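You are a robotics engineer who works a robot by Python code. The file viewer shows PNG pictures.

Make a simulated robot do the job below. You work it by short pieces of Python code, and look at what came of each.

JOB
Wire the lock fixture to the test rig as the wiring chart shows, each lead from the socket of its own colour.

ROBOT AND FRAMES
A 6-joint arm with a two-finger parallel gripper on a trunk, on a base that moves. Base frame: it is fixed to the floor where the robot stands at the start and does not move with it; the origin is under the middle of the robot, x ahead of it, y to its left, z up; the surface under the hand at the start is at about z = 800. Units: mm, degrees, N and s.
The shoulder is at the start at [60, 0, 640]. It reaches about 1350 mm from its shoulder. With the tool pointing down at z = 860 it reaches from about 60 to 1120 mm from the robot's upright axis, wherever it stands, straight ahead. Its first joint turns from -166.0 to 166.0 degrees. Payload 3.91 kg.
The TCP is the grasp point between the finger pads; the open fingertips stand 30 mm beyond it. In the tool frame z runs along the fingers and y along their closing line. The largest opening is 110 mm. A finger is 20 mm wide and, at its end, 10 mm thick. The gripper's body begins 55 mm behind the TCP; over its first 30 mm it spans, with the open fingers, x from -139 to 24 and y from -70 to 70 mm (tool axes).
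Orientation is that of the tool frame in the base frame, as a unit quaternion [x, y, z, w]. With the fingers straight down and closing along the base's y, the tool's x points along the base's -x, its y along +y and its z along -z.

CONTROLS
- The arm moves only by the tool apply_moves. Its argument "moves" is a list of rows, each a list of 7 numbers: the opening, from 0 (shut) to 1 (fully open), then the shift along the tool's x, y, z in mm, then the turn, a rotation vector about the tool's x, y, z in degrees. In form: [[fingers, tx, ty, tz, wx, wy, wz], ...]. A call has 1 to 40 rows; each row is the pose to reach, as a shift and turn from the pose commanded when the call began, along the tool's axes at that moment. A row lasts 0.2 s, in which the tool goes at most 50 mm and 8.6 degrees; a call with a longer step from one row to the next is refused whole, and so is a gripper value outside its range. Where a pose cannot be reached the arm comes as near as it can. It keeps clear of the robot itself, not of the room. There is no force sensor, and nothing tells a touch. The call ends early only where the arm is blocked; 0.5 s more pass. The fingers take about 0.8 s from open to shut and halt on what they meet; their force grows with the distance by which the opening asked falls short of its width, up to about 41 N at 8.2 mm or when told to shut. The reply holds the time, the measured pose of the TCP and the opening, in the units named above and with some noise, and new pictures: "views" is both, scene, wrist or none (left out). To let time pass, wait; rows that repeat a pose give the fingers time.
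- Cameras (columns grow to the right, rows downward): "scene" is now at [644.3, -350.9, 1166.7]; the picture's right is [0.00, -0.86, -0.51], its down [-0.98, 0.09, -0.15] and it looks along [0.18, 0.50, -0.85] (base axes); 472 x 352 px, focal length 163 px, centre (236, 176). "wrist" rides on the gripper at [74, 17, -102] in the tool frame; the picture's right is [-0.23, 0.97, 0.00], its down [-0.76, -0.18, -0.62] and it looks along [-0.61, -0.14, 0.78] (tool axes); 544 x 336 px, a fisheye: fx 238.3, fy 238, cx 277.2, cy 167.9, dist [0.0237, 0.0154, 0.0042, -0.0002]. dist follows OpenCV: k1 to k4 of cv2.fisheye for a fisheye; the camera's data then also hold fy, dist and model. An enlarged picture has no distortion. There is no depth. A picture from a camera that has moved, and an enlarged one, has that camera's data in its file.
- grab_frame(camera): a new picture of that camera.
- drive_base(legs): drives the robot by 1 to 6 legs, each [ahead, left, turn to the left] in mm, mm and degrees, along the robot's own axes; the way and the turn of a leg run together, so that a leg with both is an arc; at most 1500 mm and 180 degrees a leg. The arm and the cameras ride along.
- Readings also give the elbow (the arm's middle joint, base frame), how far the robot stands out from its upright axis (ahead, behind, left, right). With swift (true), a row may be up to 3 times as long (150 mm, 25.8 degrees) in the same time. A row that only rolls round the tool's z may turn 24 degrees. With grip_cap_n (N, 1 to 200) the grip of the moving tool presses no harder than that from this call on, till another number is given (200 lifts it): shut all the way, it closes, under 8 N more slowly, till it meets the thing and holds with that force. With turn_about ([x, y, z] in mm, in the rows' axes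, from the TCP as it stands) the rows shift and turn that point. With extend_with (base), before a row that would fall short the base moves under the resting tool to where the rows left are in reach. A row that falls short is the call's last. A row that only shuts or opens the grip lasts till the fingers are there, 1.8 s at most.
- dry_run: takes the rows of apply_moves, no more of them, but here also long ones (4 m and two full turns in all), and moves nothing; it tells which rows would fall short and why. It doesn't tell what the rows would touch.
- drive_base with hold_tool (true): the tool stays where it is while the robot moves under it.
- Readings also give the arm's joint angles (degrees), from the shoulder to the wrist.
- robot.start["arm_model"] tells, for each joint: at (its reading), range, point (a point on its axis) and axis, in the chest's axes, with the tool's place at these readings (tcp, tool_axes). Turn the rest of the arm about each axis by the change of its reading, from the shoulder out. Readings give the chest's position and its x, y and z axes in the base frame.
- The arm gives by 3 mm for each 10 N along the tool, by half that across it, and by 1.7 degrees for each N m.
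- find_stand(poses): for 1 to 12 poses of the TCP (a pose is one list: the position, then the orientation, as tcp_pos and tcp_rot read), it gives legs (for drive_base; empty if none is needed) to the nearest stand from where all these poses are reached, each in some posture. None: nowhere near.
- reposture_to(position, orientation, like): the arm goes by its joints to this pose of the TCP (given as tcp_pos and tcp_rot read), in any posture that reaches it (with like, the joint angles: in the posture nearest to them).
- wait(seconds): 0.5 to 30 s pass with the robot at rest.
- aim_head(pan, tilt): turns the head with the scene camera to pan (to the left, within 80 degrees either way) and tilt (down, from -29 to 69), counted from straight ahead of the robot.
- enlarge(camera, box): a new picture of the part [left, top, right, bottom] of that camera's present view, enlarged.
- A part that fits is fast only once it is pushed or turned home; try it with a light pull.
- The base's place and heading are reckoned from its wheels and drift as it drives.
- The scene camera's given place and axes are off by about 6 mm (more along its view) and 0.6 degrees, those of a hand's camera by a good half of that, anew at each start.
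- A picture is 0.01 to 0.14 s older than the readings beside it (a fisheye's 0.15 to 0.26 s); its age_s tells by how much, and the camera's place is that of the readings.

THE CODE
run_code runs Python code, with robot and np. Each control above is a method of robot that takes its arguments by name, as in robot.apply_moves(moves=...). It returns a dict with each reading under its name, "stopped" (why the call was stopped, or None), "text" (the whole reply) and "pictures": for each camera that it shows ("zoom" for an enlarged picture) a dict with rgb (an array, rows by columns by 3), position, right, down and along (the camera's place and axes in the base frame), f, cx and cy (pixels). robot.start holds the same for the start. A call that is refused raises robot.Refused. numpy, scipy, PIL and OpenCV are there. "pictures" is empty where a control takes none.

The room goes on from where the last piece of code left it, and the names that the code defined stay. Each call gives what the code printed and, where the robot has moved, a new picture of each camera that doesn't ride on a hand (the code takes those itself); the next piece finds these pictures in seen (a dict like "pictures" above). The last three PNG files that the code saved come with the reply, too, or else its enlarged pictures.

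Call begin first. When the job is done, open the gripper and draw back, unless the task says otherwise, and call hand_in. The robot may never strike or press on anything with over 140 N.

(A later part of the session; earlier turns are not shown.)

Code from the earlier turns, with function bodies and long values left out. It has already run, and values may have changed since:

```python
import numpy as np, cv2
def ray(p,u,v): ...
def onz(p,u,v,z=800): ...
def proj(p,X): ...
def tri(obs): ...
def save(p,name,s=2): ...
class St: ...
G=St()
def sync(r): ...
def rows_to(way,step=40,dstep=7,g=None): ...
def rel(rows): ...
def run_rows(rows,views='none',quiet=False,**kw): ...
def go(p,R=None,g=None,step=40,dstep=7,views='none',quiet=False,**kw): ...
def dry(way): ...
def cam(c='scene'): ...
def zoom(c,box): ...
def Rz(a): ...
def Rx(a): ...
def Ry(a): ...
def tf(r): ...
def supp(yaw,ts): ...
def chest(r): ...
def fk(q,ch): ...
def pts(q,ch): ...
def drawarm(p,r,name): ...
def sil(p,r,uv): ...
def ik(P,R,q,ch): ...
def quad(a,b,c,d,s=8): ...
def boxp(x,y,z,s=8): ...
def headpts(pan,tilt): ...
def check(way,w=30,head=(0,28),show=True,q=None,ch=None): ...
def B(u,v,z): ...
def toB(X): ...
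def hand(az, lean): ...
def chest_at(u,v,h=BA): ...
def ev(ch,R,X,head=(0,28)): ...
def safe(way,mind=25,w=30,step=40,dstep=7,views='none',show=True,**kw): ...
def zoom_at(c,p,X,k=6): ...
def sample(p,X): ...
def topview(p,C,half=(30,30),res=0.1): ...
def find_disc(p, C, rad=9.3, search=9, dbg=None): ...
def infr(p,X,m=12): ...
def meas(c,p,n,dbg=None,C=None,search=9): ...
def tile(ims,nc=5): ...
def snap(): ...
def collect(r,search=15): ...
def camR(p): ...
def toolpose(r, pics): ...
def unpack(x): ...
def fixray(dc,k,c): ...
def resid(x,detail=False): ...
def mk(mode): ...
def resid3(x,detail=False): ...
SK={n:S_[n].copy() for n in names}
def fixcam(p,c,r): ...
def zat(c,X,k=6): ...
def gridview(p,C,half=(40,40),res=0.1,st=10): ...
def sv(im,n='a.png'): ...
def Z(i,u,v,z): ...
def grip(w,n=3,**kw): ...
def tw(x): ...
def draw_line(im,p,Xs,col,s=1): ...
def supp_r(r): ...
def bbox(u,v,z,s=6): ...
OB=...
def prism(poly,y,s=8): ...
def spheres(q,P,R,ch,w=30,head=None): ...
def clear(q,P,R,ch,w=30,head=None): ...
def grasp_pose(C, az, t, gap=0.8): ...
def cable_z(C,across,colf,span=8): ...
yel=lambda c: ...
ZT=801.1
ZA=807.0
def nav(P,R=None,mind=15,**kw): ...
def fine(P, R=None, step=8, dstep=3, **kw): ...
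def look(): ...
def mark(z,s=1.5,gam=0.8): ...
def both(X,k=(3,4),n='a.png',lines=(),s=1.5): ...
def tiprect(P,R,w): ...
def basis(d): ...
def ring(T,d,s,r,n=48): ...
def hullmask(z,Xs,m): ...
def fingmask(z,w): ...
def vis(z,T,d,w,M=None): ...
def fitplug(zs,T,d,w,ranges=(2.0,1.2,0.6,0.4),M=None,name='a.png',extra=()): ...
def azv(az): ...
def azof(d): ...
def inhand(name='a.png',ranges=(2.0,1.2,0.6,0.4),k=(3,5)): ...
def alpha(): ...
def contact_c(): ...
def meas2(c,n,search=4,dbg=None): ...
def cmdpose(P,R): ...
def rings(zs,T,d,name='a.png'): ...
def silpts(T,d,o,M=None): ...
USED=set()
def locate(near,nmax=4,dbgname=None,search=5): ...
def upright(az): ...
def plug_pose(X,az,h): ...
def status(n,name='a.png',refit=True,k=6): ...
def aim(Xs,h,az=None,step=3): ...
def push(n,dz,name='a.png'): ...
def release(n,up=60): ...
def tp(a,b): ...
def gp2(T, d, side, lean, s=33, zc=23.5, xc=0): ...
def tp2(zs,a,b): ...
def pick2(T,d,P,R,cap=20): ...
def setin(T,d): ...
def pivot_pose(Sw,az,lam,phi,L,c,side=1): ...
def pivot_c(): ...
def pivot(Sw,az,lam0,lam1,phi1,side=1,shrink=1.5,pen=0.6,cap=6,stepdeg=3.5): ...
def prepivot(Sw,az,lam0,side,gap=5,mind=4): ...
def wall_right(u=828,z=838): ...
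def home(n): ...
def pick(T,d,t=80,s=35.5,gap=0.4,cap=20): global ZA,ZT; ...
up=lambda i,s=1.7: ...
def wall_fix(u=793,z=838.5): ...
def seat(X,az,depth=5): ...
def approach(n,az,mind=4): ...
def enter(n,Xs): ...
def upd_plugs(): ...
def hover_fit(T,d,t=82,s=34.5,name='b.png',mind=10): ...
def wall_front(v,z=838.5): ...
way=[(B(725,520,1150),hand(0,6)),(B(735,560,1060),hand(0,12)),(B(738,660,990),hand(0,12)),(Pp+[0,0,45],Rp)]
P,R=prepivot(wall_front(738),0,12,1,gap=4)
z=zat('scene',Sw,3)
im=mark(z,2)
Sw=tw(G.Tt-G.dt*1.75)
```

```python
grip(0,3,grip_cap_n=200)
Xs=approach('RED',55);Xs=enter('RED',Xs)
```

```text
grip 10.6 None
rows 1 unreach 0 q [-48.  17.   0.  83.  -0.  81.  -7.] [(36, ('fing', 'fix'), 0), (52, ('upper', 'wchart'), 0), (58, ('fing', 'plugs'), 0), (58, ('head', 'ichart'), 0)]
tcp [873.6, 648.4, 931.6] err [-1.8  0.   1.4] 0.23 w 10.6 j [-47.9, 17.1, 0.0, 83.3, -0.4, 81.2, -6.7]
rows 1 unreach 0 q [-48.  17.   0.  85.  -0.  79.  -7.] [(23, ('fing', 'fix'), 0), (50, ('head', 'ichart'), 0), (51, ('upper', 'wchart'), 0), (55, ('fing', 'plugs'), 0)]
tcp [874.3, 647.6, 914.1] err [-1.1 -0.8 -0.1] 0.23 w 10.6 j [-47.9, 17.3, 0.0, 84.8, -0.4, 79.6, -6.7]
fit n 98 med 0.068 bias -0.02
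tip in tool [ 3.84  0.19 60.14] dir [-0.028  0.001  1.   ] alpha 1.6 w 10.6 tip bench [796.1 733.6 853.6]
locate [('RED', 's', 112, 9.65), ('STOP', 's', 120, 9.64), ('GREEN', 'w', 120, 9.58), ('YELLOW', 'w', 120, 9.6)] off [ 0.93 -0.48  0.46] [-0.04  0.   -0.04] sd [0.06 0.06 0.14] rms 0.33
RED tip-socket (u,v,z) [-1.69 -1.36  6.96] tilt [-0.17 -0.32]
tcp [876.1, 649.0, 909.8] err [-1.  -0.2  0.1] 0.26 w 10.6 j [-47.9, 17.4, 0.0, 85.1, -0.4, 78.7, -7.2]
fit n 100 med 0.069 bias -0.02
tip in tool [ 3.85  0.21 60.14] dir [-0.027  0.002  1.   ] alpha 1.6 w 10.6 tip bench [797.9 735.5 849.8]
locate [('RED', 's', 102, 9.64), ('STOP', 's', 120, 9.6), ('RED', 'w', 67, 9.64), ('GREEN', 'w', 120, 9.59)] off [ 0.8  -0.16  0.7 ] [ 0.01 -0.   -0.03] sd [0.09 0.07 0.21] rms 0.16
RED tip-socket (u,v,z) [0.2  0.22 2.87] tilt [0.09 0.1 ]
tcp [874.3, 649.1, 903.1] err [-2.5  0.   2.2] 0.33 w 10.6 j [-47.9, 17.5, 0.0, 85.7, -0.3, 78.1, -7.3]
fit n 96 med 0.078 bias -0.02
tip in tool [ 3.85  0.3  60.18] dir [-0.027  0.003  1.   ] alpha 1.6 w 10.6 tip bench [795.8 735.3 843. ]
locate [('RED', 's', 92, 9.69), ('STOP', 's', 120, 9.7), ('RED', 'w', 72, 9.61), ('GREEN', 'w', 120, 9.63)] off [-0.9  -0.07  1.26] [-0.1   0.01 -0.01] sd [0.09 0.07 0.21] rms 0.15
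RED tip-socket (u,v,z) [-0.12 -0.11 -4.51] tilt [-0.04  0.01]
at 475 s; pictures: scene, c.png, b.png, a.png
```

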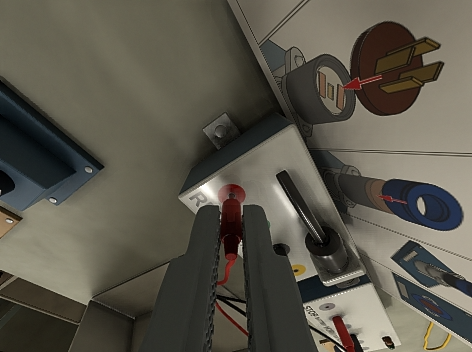

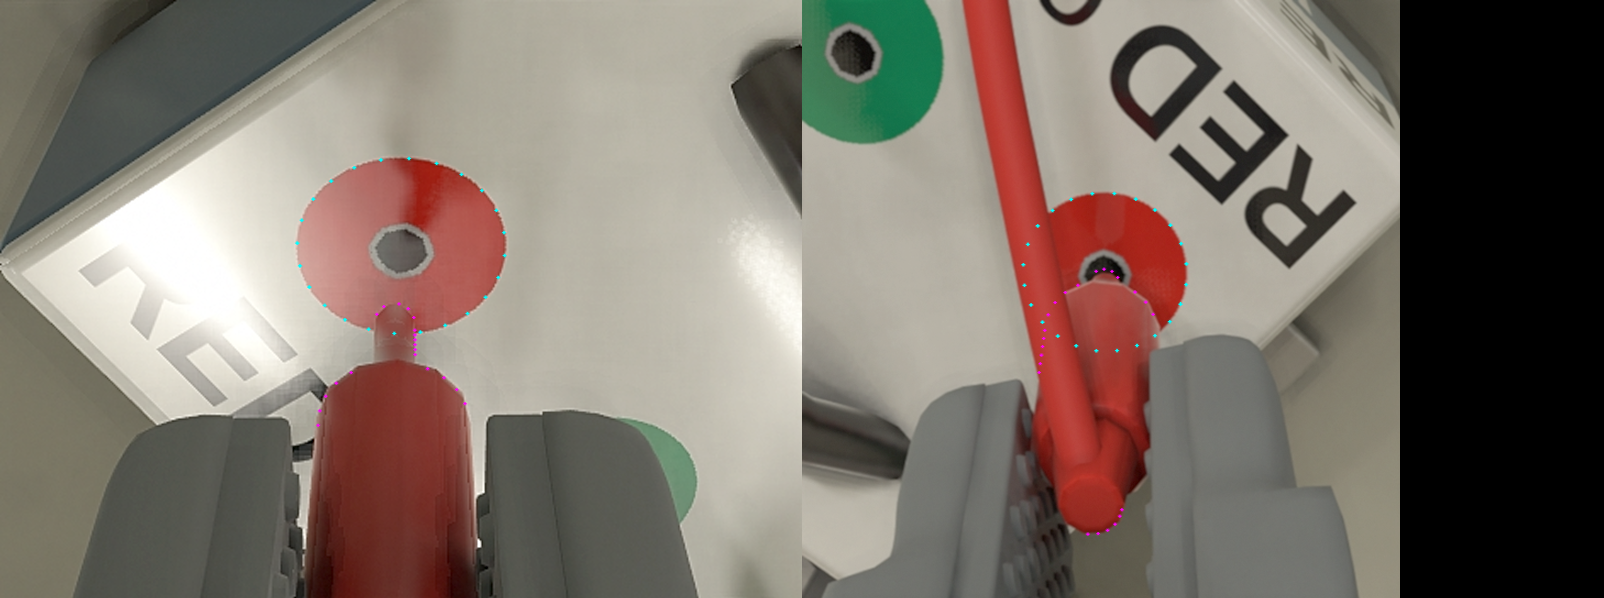

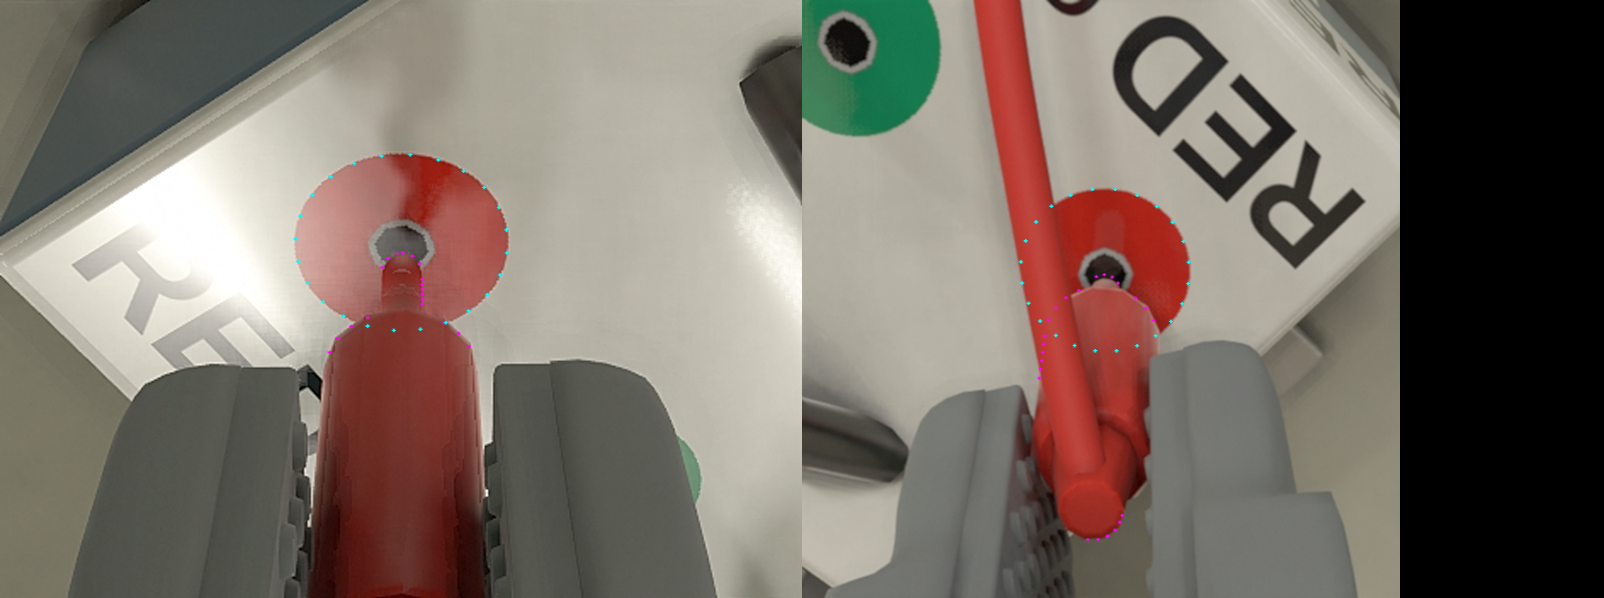

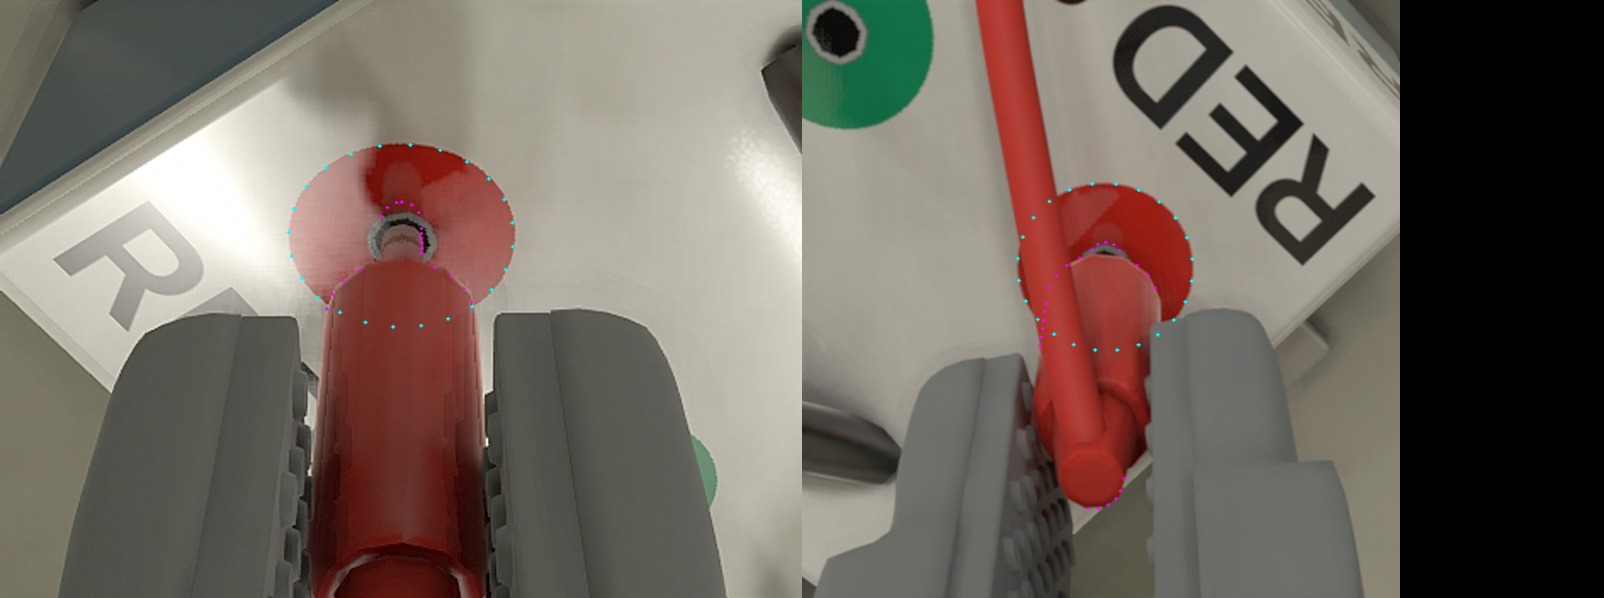

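```python
def finish(n,up_=80):
    home(n);dep=(SK[n]+G.off-tw(G.Tt))[2]
    if dep<13.4: raise Exception('not home %.1f'%dep)
    release(n,up_);upd_plugs()
finish('RED')
grip(110,4)
nav(B(810,680,1060),hand(40,0));nav(B(830,480,1070),hand(0,0))
look();save(G.S,'c.png',3)
```

```text
tcp [876.1, 647.7, 893.6] err [-0.7 -1.4  7.7] 0.33 w 10.6 j [-47.9, 17.8, 0.0, 86.4, -0.4, 77.2, -7.2]
fit n 92 med 0.049 bias 0.02
tip in tool [ 3.76  0.08 60.24] dir [-0.03  -0.001  1.   ] alpha 1.7 w 10.6 tip bench [797.9 734.  833.5]
locate [('RED', 's', 64, 9.66), ('RED', 'w', 66, 9.58), ('GREEN', 'w', 120, 9.61)] off [ 0.96 -1.37  1.49] [ 0.   -0.   -0.01] sd [0.1  0.07 0.2 ] rms 0.12
RED tip-socket (u,v,z) [  0.09  -0.1  -14.19] tilt [ 0.16 -0.05]
tcp [876.1, 647.7, 893.6] err [-0.7 -1.4 10.7] 0.33 w 10.6 j [-47.9, 17.9, 0.0, 86.4, -0.4, 77.2, -7.2]
fit n 95 med 0.061 bias 0.06
tip in tool [ 3.77  0.14 60.23] dir [-0.029  0.001  1.   ] alpha 1.6 w 10.6 tip bench [798.  734.  833.5]
locate [('RED', 's', 64, 9.63), ('STOP', 's', 120, 9.61), ('RED', 'w', 66, 9.58), ('GREEN', 'w', 120, 9.59)] off [ 0.99 -1.35  1.52] [-0.05  0.01 -0.01] sd [0.09 0.07 0.19] rms 0.15
RED tip-socket (u,v,z) [  0.1   -0.04 -14.22] tilt [ 0.13 -0.03]
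tcp [876.3, 647.8, 893.6] err [-0.5 -1.3 -1.3] 0.48 w 10.6 j [-47.9, 17.8, 0.0, 86.4, -0.3, 77.4, -7.2]
fit n 99 med 0.059 bias 0.02
tip in tool [ 3.76  0.23 60.2 ] dir [-0.028  0.003  1.   ] alpha 1.6 w 10.6 tip bench [797.9 734.1 833.5]
locate [('RED', 's', 62, 9.64), ('RED', 'w', 66, 9.58), ('GREEN', 'w', 120, 9.59)] off [ 1.   -1.35  1.51] [ 0.   -0.   -0.01] sd [0.1  0.07 0.2 ] rms 0.17
RED tip-socket (u,v,z) [ 1.000e-02  2.000e-02 -1.417e+01] tilt [-0.17 -0.1 ]
grip 16.6 None
tcp [886.1, 659.8, 973.7] err [-0.6 -0.6  0.3] 0.33 w 16.6 j [-48.0, 18.2, 0.0, 77.3, -0.4, 85.4, -7.1]
grip 110.0 None
rows 6 unreach 0 q [-44.  13.   0.  76.   0.  91.   4.] [(50, ('upper', 'wchart'), 0), (69, ('fing', 'ichart'), 0), (76, ('head', 'ichart'), 0), (81, ('wcam', 'wchart'), 0)]
tcp [877.1, 589.6, 1059.9] err [-1.6  1.1 -0.1] 0.16 w 110.0 j [-44.2, 12.8, 0.0, 75.7, 0.0, 91.1, 4.4]
rows 11 unreach 0 q [-29.   3.   0.  87.   0.  90.  29.] [(64, ('upper', 'wchart'), 0), (97, ('head', 'ichart'), 6), (111, ('upper', 'gus'), 0), (113, ('fing', 'ichart'), 0)]
tcp [876.1, 387.5, 1071.5] err [-0.9 -0.1  1.5] 0.25 w 110.0 j [-29.5, 2.6, 0.0, 87.3, 0.1, 90.1, 29.8]
at 491 s; pictures: scene, b.png, a.png, c.png
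```

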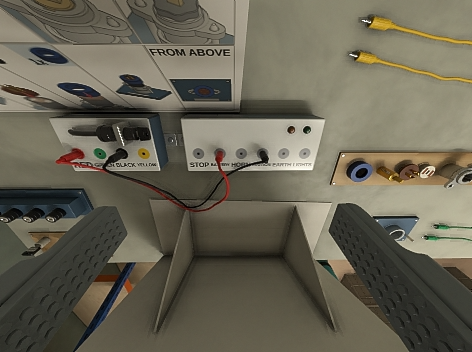

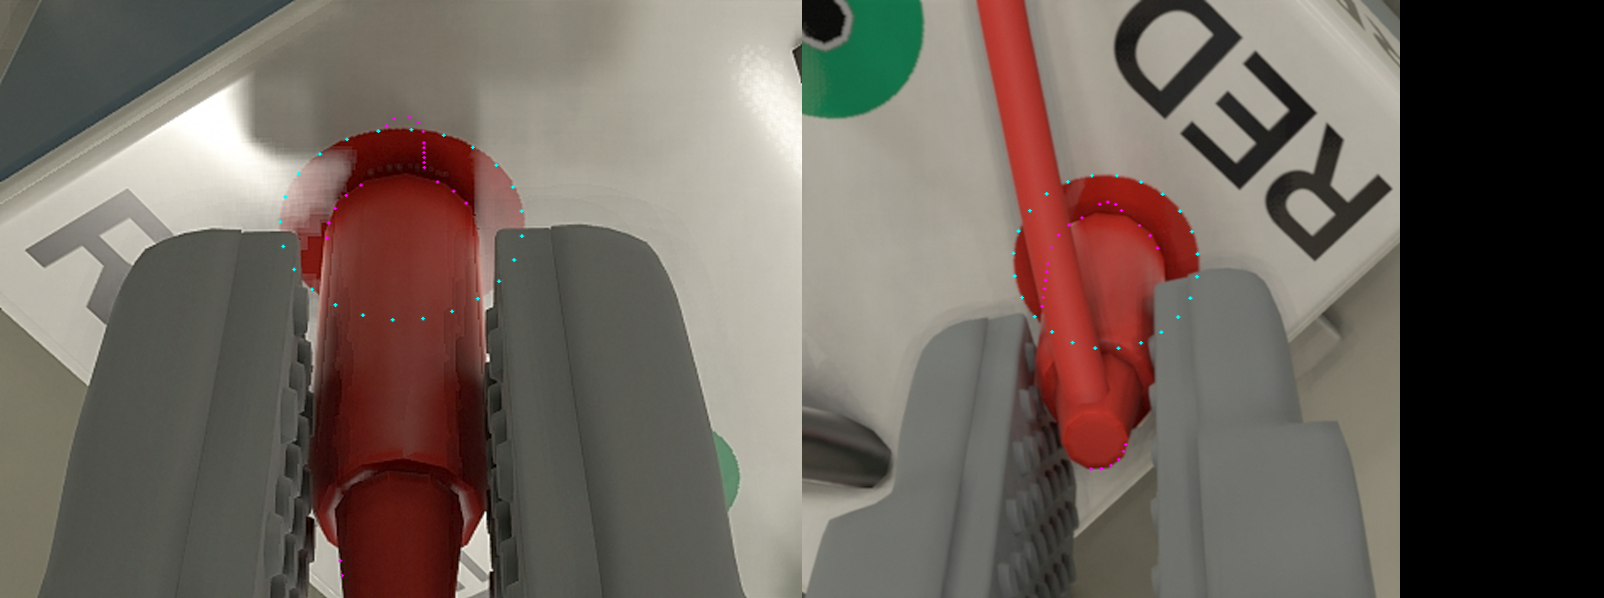

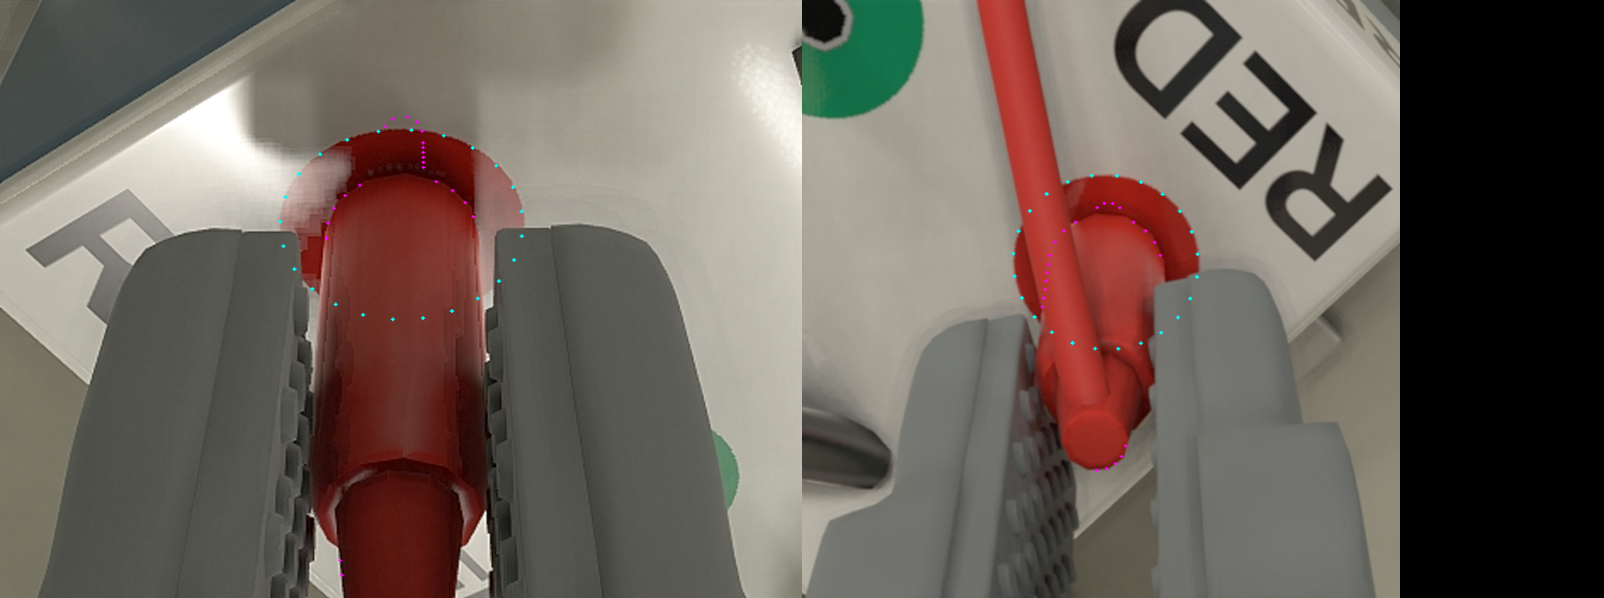

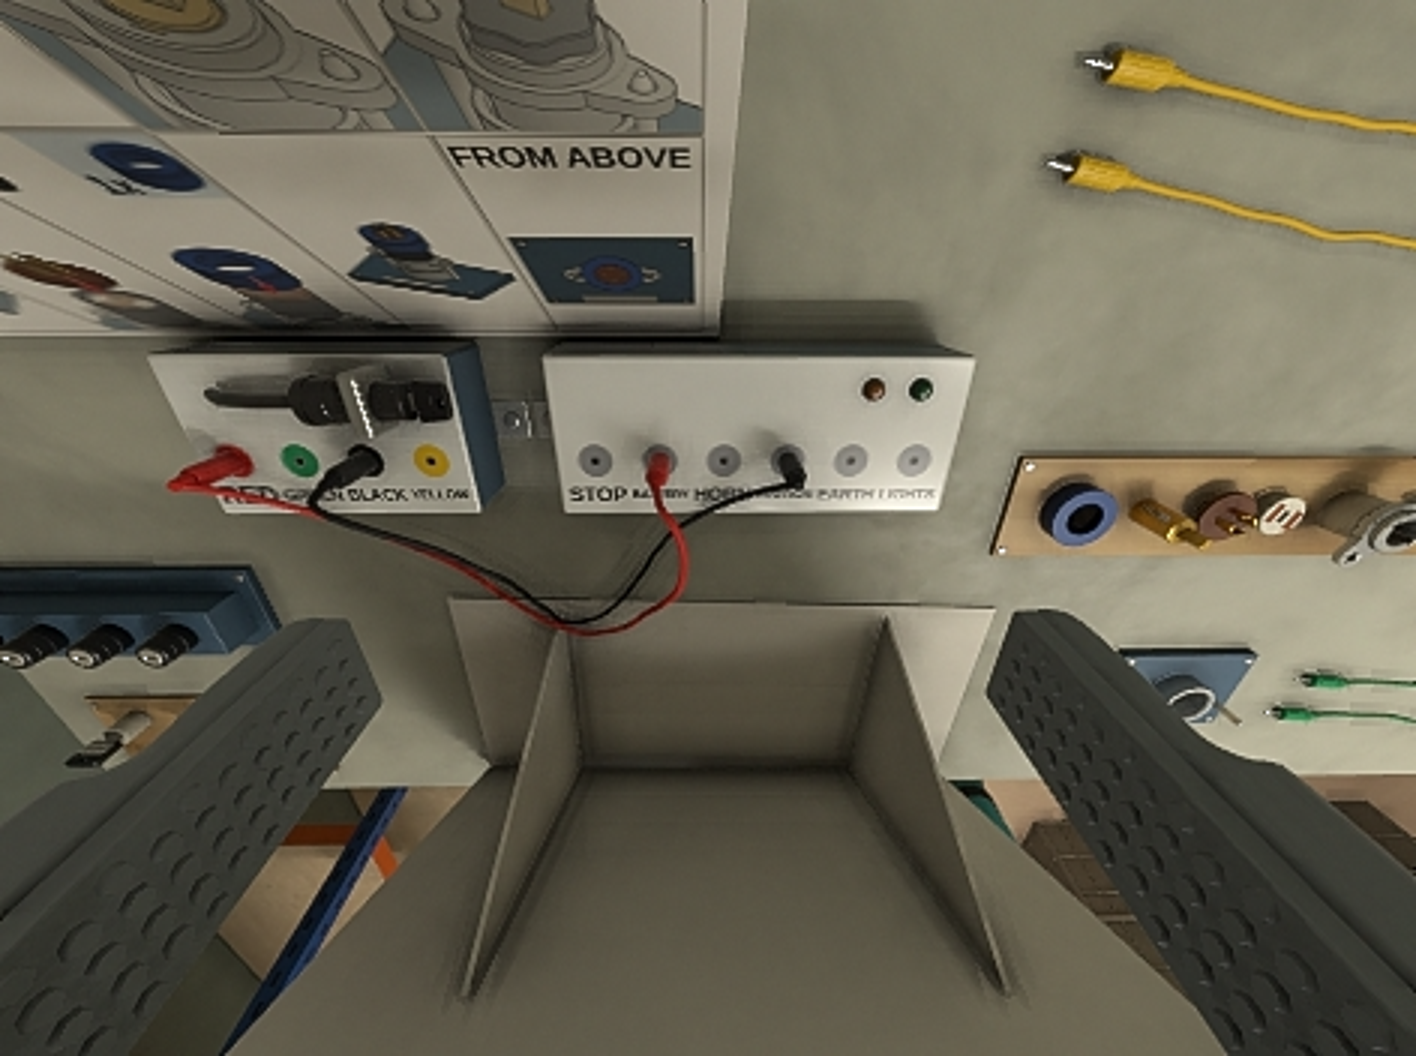

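```python
import inspect
names=[n for n,v in globals().items() if callable(v) and getattr(v,'__module__',None) in (None,'__main__',__name__) and inspect.isfunction(v)]
print(OB.keys(),USED,ZA,ZT)
look()
sv(tile([G.S['rgb'],G.W['rgb']]),'a.png') if False else None
```

```text
dict_keys(['wchart', 'ichart', 'fchart', 'gus', 'wall', 'rig', 'fix', 'parts', 'plugs']) {'IGNITION', 'BATTERY', 'BLACK', 'RED'} 807.0 801.1
at 491 s; pictures: scene
```

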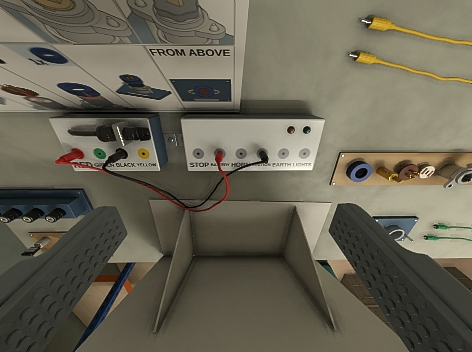

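```python
print({k:toB(v).round(1) for k,v in SK.items()},G.off)
save(G.S,'a.png',2.4);save(G.W,'b.png',2)
```

```text
{'RED': array([796.9, 735.4, 846.2]), 'GREEN': array([796.6, 699.4, 846.2]), 'BLACK': array([796.4, 663.3, 846.1]), 'YELLOW': array([796.2, 627.1, 846.1]), 'STOP': array([795.6, 535.7, 846.1]), 'BATTERY': array([795.4, 499.6, 846.1]), 'HORN': array([795.2, 463.4, 846. ]), 'IGNITION': array([794.9, 427.4, 846.1]), 'EARTH': array([794.7, 391.2, 846. ]), 'LIGHTS': array([794.5, 355.1, 846. ])} [ 0.84683579 -1.45482829  1.51078979]
at 491 s; pictures: a.png, b.png
```

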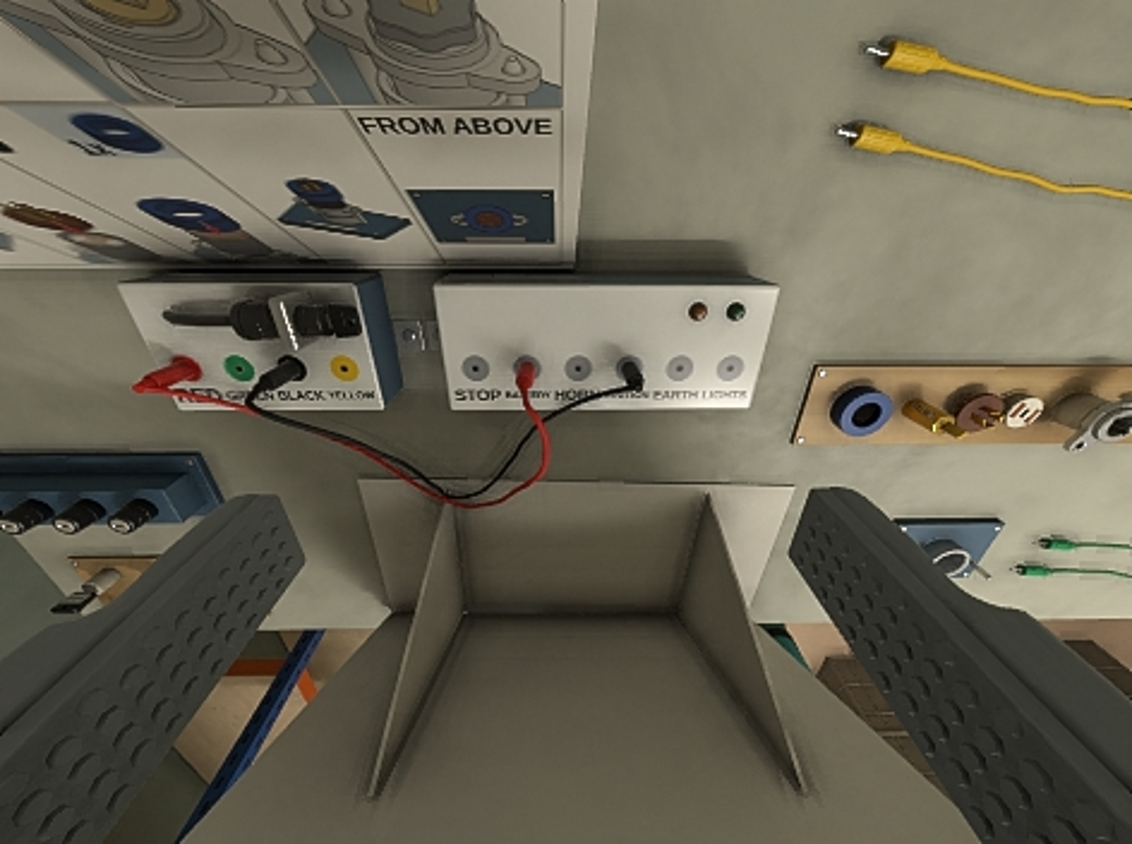

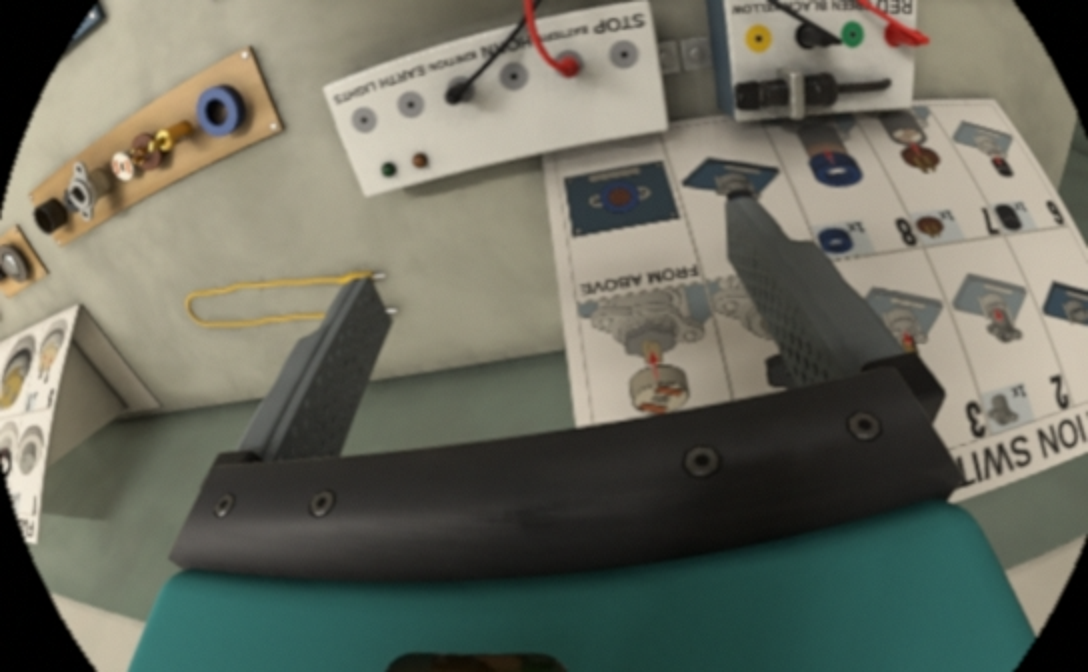

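```python
grip(26)
nav(B(900,300,1060),hand(0,0),step=30)
nav(B(915,280,930),hand(81,-8),step=25)
look()
sv(tile([gridview(G.S,B(950,285,807),(50,50),0.14),gridview(G.W,B(950,285,807),(50,50),0.14)],2),'a.png')
```

```text
grip 26.2 None
rows 10 unreach 0 q [-11.   3.   0.  88.   0.  89.  12.] [(44, ('head', 'wall'), 9), (75, ('head', 'ichart'), 3), (82, ('fore', 'wall'), 9), (93, ('upper', 'wchart'), 9)]
tcp [926.7, 201.1, 1060.0] err [-0.4  0.1  0. ] 0.26 w 26.2 j [-11.6, 2.6, 0.0, 88.4, 0.2, 88.8, 11.8]
rows 17 unreach 0 q [ -7.   4.   0. 101.   8.  73. -76.] [(37, ('head', 'wall'), 4), (72, ('fore', 'wall'), 16), (80, ('fing', 'rig'), 16), (81, ('body', 'wall'), 15)]
tcp [937.7, 179.1, 929.2] err [-2.2 -0.4 -0.8] 0.39 w 26.2 j [-7.1, 3.3, 0.0, 101.3, 7.8, 72.9, -75.9]
at 497 s; pictures: scene, a.png
```

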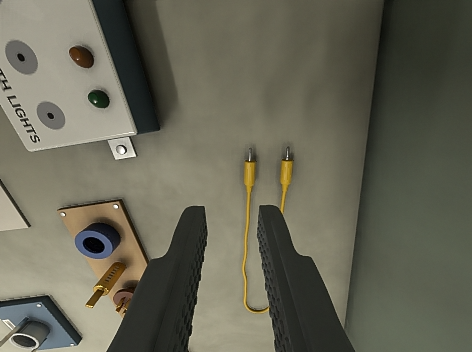

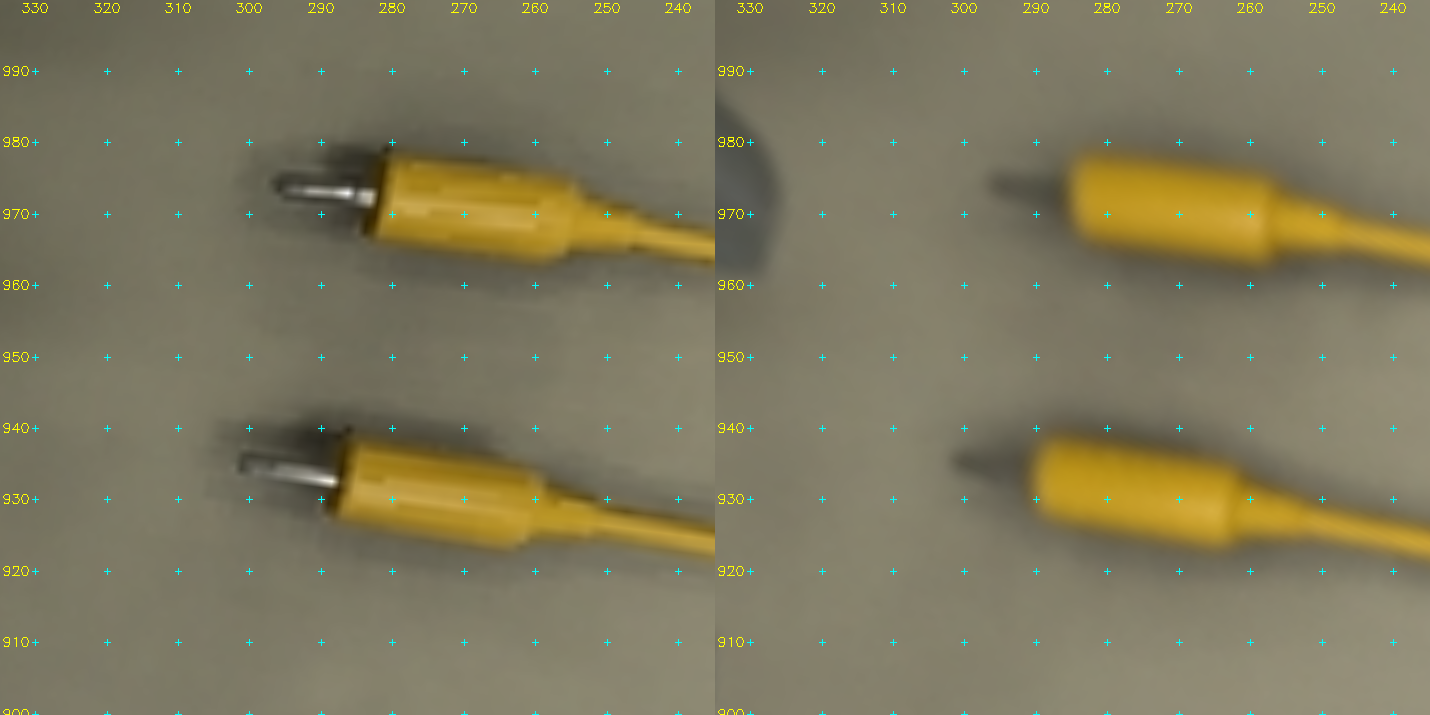

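```python
T=B(935.3,301.8,807);d=azv(81.5)
T,d=hover_fit(T,d)
```

```text
rows 4 unreach 0 q [ -5.   7.   0. 105.   9.  66. -80.] [(57, ('fore', 'wall'), 3), (68, ('body', 'wall'), 3), (71, ('fore', 'wchart'), 3), (72, ('fing', 'rig'), 1)]
tcp [951.1, 157.3, 859.2] err [-0.7 -1.1 -1.1] 0.16 w 26.2 j [-5.2, 6.2, 0.0, 105.5, 8.3, 66.3, -79.3]
fit n 258 med 0.105 bias 0.06
[935.92 301.92 807.26] 80.7 -0.009
at 500 s; pictures: scene, b.png
```

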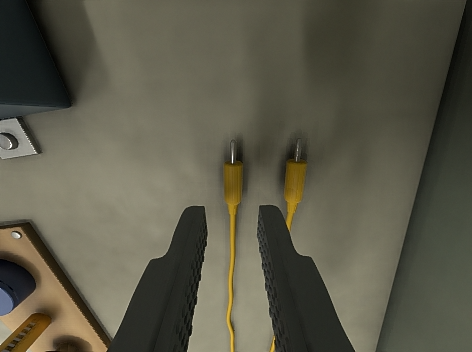

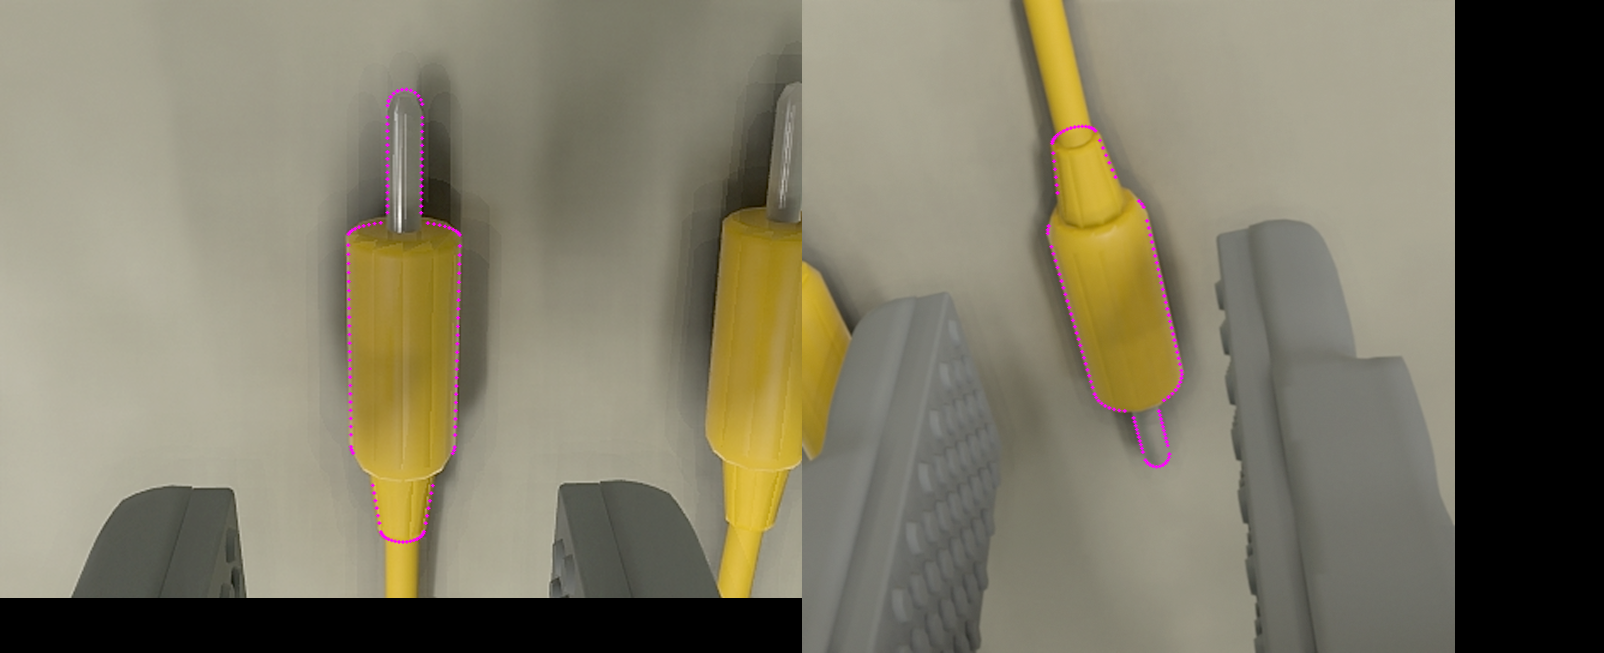

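```python
pick(T,d,82,33.5,0.4)
go(G.pos+[0,0,40],step=8)
inhand(ranges=(1.5,.8,.4));print(contact_c())
G.off=np.zeros(3);Sw=wall_right()
P,R=prepivot(Sw,90,0,1,gap=5)
print(toB(P));check([(P+[0,0,60],R),(P,R)],12)
```

```text
tcp [954.3, 163.9, 835.1] err [ 0.5 -0.5  0.7] 0.36 w 26.2 j [-5.7, 7.2, 0.0, 107.1, 8.9, 63.6, -79.0]
grip 10.8 None
tcp [953.7, 165.8, 873.7] err [-0.1  1.4 -0.7] 0.31 w 10.8 j [-5.7, 6.0, 0.0, 104.1, 8.6, 67.8, -78.2]
fit n 108 med 0.054 bias -0.02
tip in tool [-31.84   0.32  31.2 ] dir [-0.99   0.004  0.143] alpha 81.8 w 10.8 tip bench [935.2 302.9 847.3]
(array([-1.01412907,  0.18910386, 26.74904528]), np.float64(31.149999999999945), np.float64(17.499999999999936))
[828.15824942 296.2254688  868.99017415]
rows 9 unreach 0 q [-13.  -2.   0. 114.   0.  68. -77.] [(28, ('fing', 'rig'), 8), (39, ('fore', 'wchart'), 8), (45, ('head', 'plugs'), 8), (47, ('fing', 'parts'), 8)]
at 507 s; pictures: scene, a.png
```

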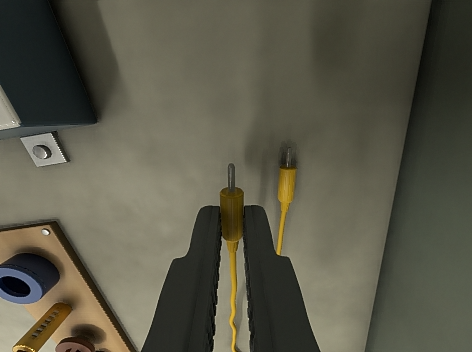

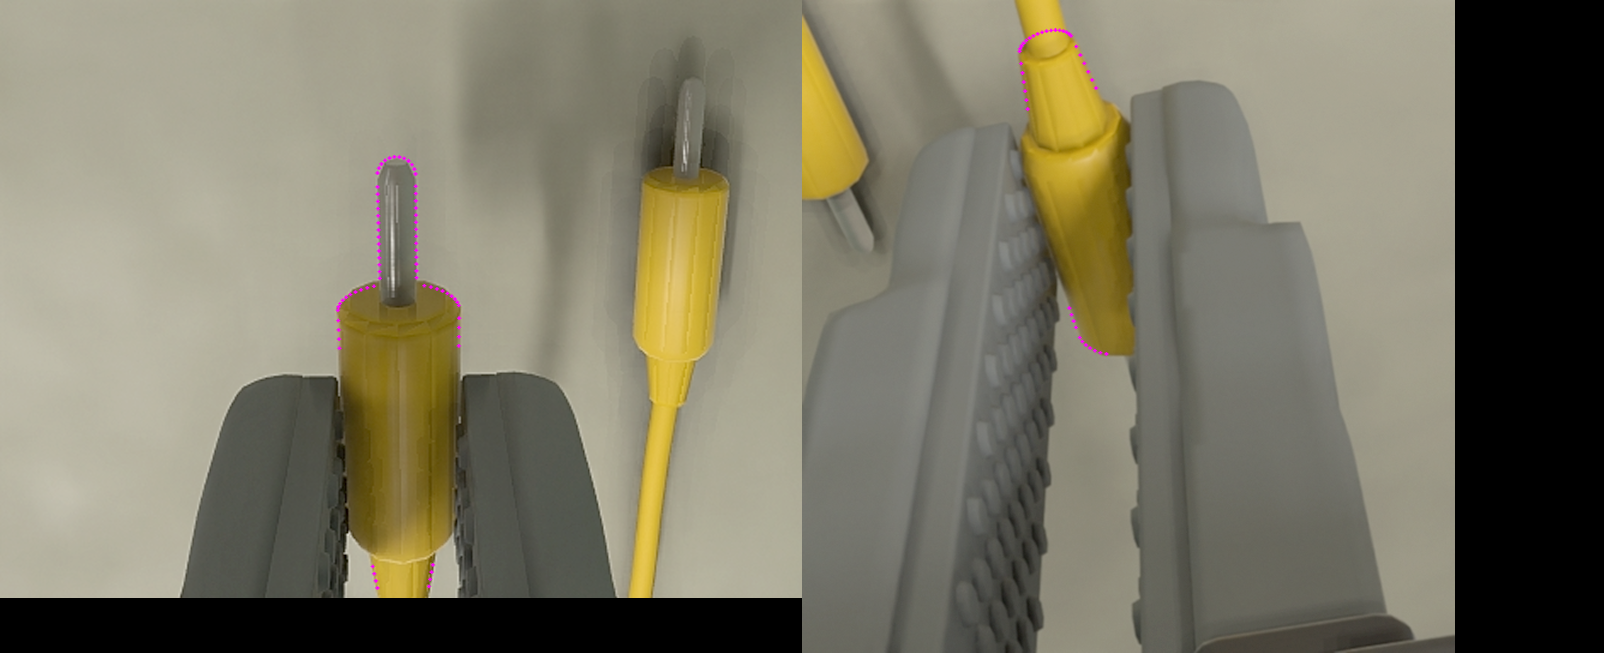

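```python
nav(P+[0,0,25]-azv(90)*6,R,step=12,mind=10)
inhand(ranges=(1.2,.6,.4),name=None);locate('LIGHTS')
Sw=wall_right();P,R=prepivot(Sw,90,0,1,gap=4)
fine(P,R,step=5);look();locate('LIGHTS');Sw=wall_right()
print(toB(Sw),toB(tw(G.Tt)))
both(tw(G.Tt),(3,3),'a.png');save(G.W,'b.png',2)
```

```text
rows 6 unreach 0 q [-12.  -3.   0. 112.   0.  71. -78.] [(38, ('fing', 'rig'), 5), (53, ('fore', 'wchart'), 5), (61, ('fing', 'parts'), 5), (66, ('head', 'plugs'), 5)]
tcp [855.2, 198.9, 893.5] err [ 0.5 -0.2 -0.5] 0.2 w 10.8 j [-12.2, -2.8, 0.0, 111.7, -0.1, 71.0, -77.4]
fit n 111 med 0.056 bias -0.02
tip in tool [-31.94   0.3   30.65] dir [-0.991  0.003  0.131] alpha 82.5 w 10.8 tip bench [828.2 322.2 862.8]
Traceback (most recent call last):
  File "code100", line 2, in <module>
    inhand(ranges=(1.2,.6,.4),name=None);locate('LIGHTS')
                                         ~~~~~~^^^^^^^^^^
  File "code52", line 17, in locate
    for n in sorted(names,key=lambda n:np.linalg.norm(SK[n]-SK[near])):
             ~~~~~~^^^^^^^^^^^^^^^^^^^^^^^^^^^^^^^^^^^^^^^^^^^^^^^^^^^
  File "code52", line 17, in <lambda>
    for n in sorted(names,key=lambda n:np.linalg.norm(SK[n]-SK[near])):
                                                      ~~^^^
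KeyError: 'ray'
at 509 s; pictures: scene, 1112_zoom.png, 1113_zoom.png
```

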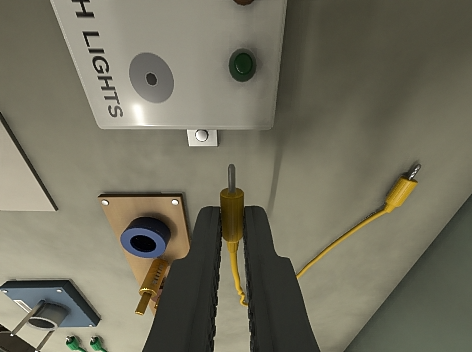

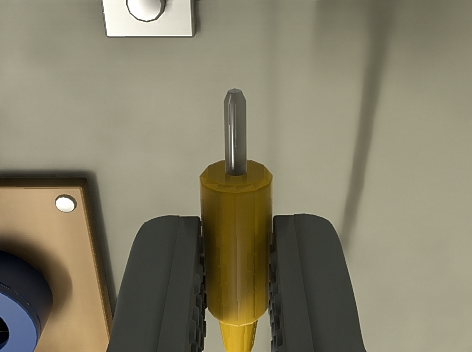

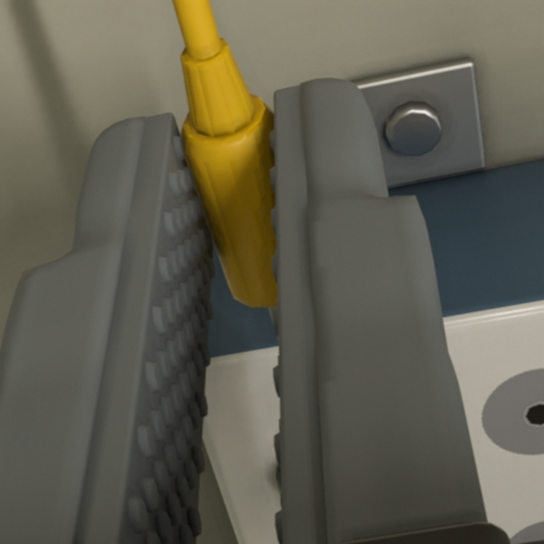

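```python
names=list(SK.keys())
look();locate('LIGHTS')
Sw=wall_right();P,R=prepivot(Sw,90,0,1,gap=4)
fine(P,R,step=5);look();locate('LIGHTS');Sw=wall_right()
print(toB(Sw),toB(tw(G.Tt)))
both(tw(G.Tt),(3,3),'a.png');save(G.W,'b.png',2)
```

```text
locate [('LIGHTS', 's', 120, 9.76), ('LIGHTS', 'w', 120, 9.7)] off [-1.38  1.25  1.01] [0. 0. 0.] sd [0.07 0.06 0.15] rms 0.26
tcp [853.9, 208.6, 870.2] err [0.1 1.3 0.2] 0.34 w 10.8 j [-13.1, -2.1, 0.0, 113.6, -0.1, 68.4, -76.5]
locate [('LIGHTS', 's', 114, 9.72), ('LIGHTS', 'w', 120, 9.67)] off [-2.11  2.05  1.4 ] [0. 0. 0.] sd [0.07 0.05 0.11] rms 0.33
[825.87639716 333.38338938 839.4346711 ] [825.99501834 331.57997785 839.30710788]
at 512 s; pictures: scene, a.png, b.png
```

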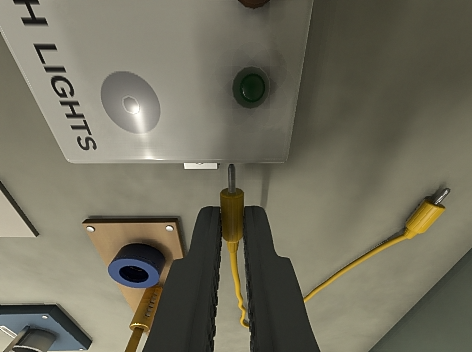

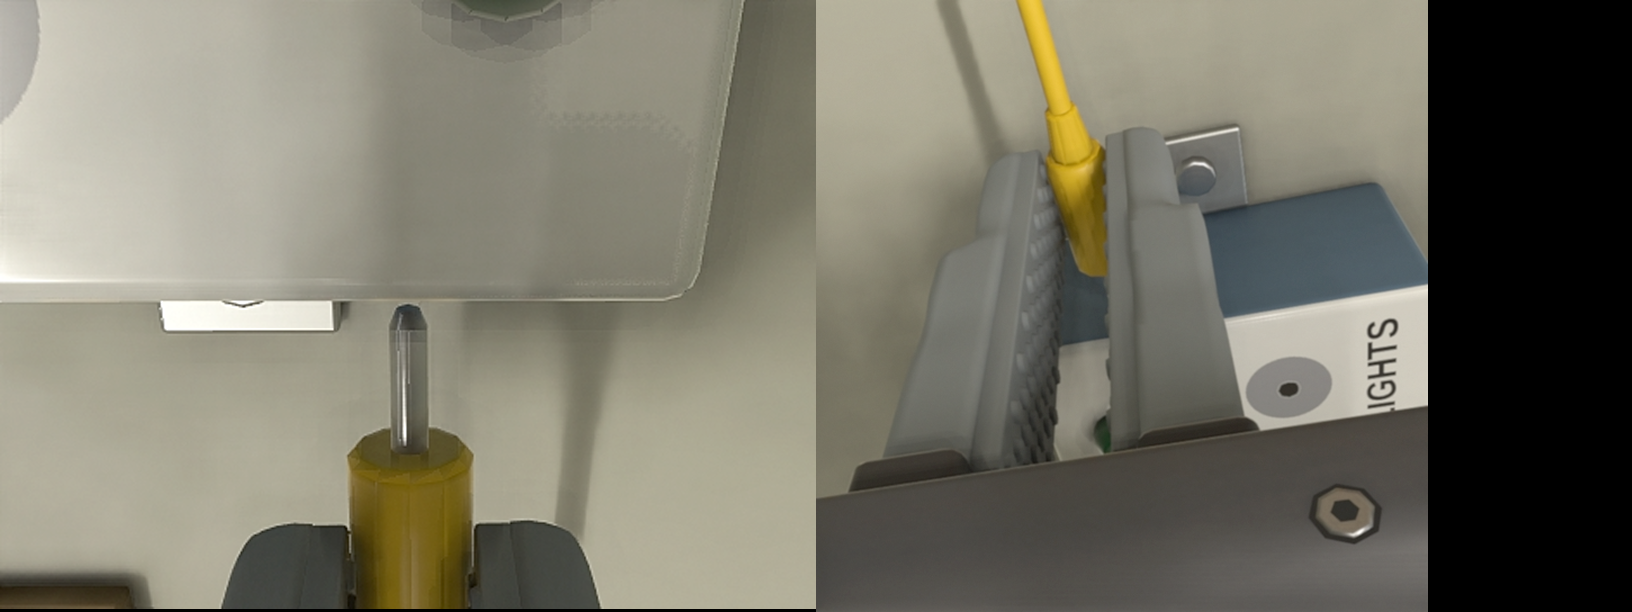

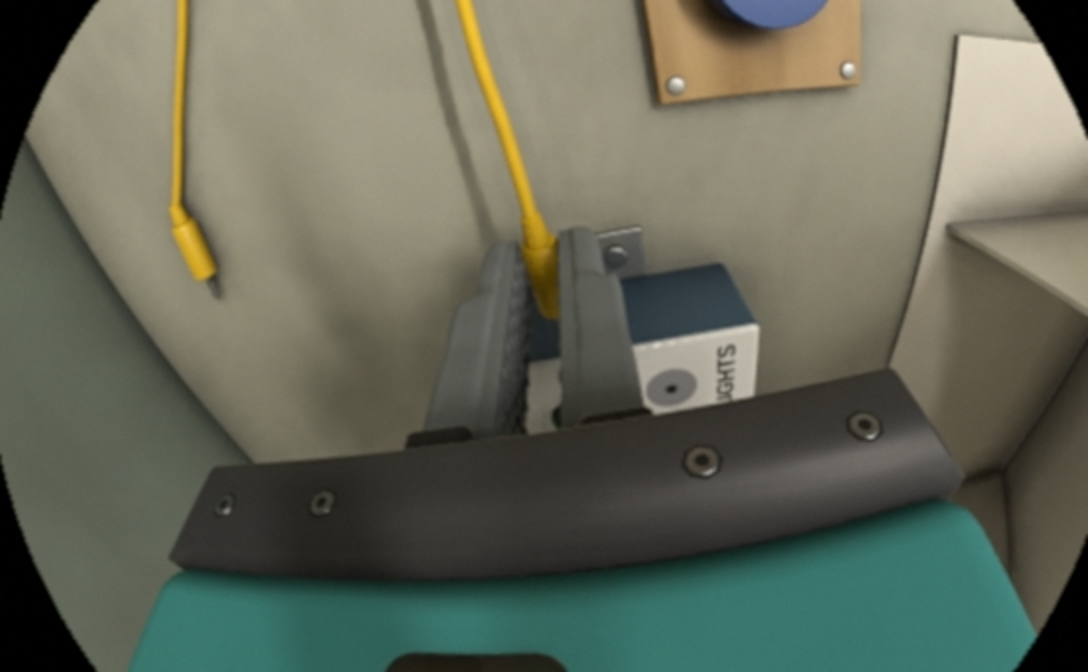

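```python
pivot(Sw,90,0,0,30,1,shrink=1.3)
inhand(ranges=(3,2,1.2,.6,.4));print(contact_c())
```

```text
grip 10.8 None
tcp [854.9, 226.0, 893.7] err [-1.  -2.3  0.7] 0.53 w 10.9 j [-15.2, -2.5, 0.0, 111.4, -0.4, 70.7, -74.8]
fit n 93 med 0.031 bias -0.02
tip in tool [-13.53   0.36  52.9 ] dir [-0.495  0.008  0.869] alpha 29.7 w 10.8 tip bench [825.8 331.7 841.4]
(array([ 2.94146644,  0.09930385, 23.96324701]), np.float64(33.29999999999993), np.float64(13.199999999999953))
at 518 s; pictures: scene, a.png
```

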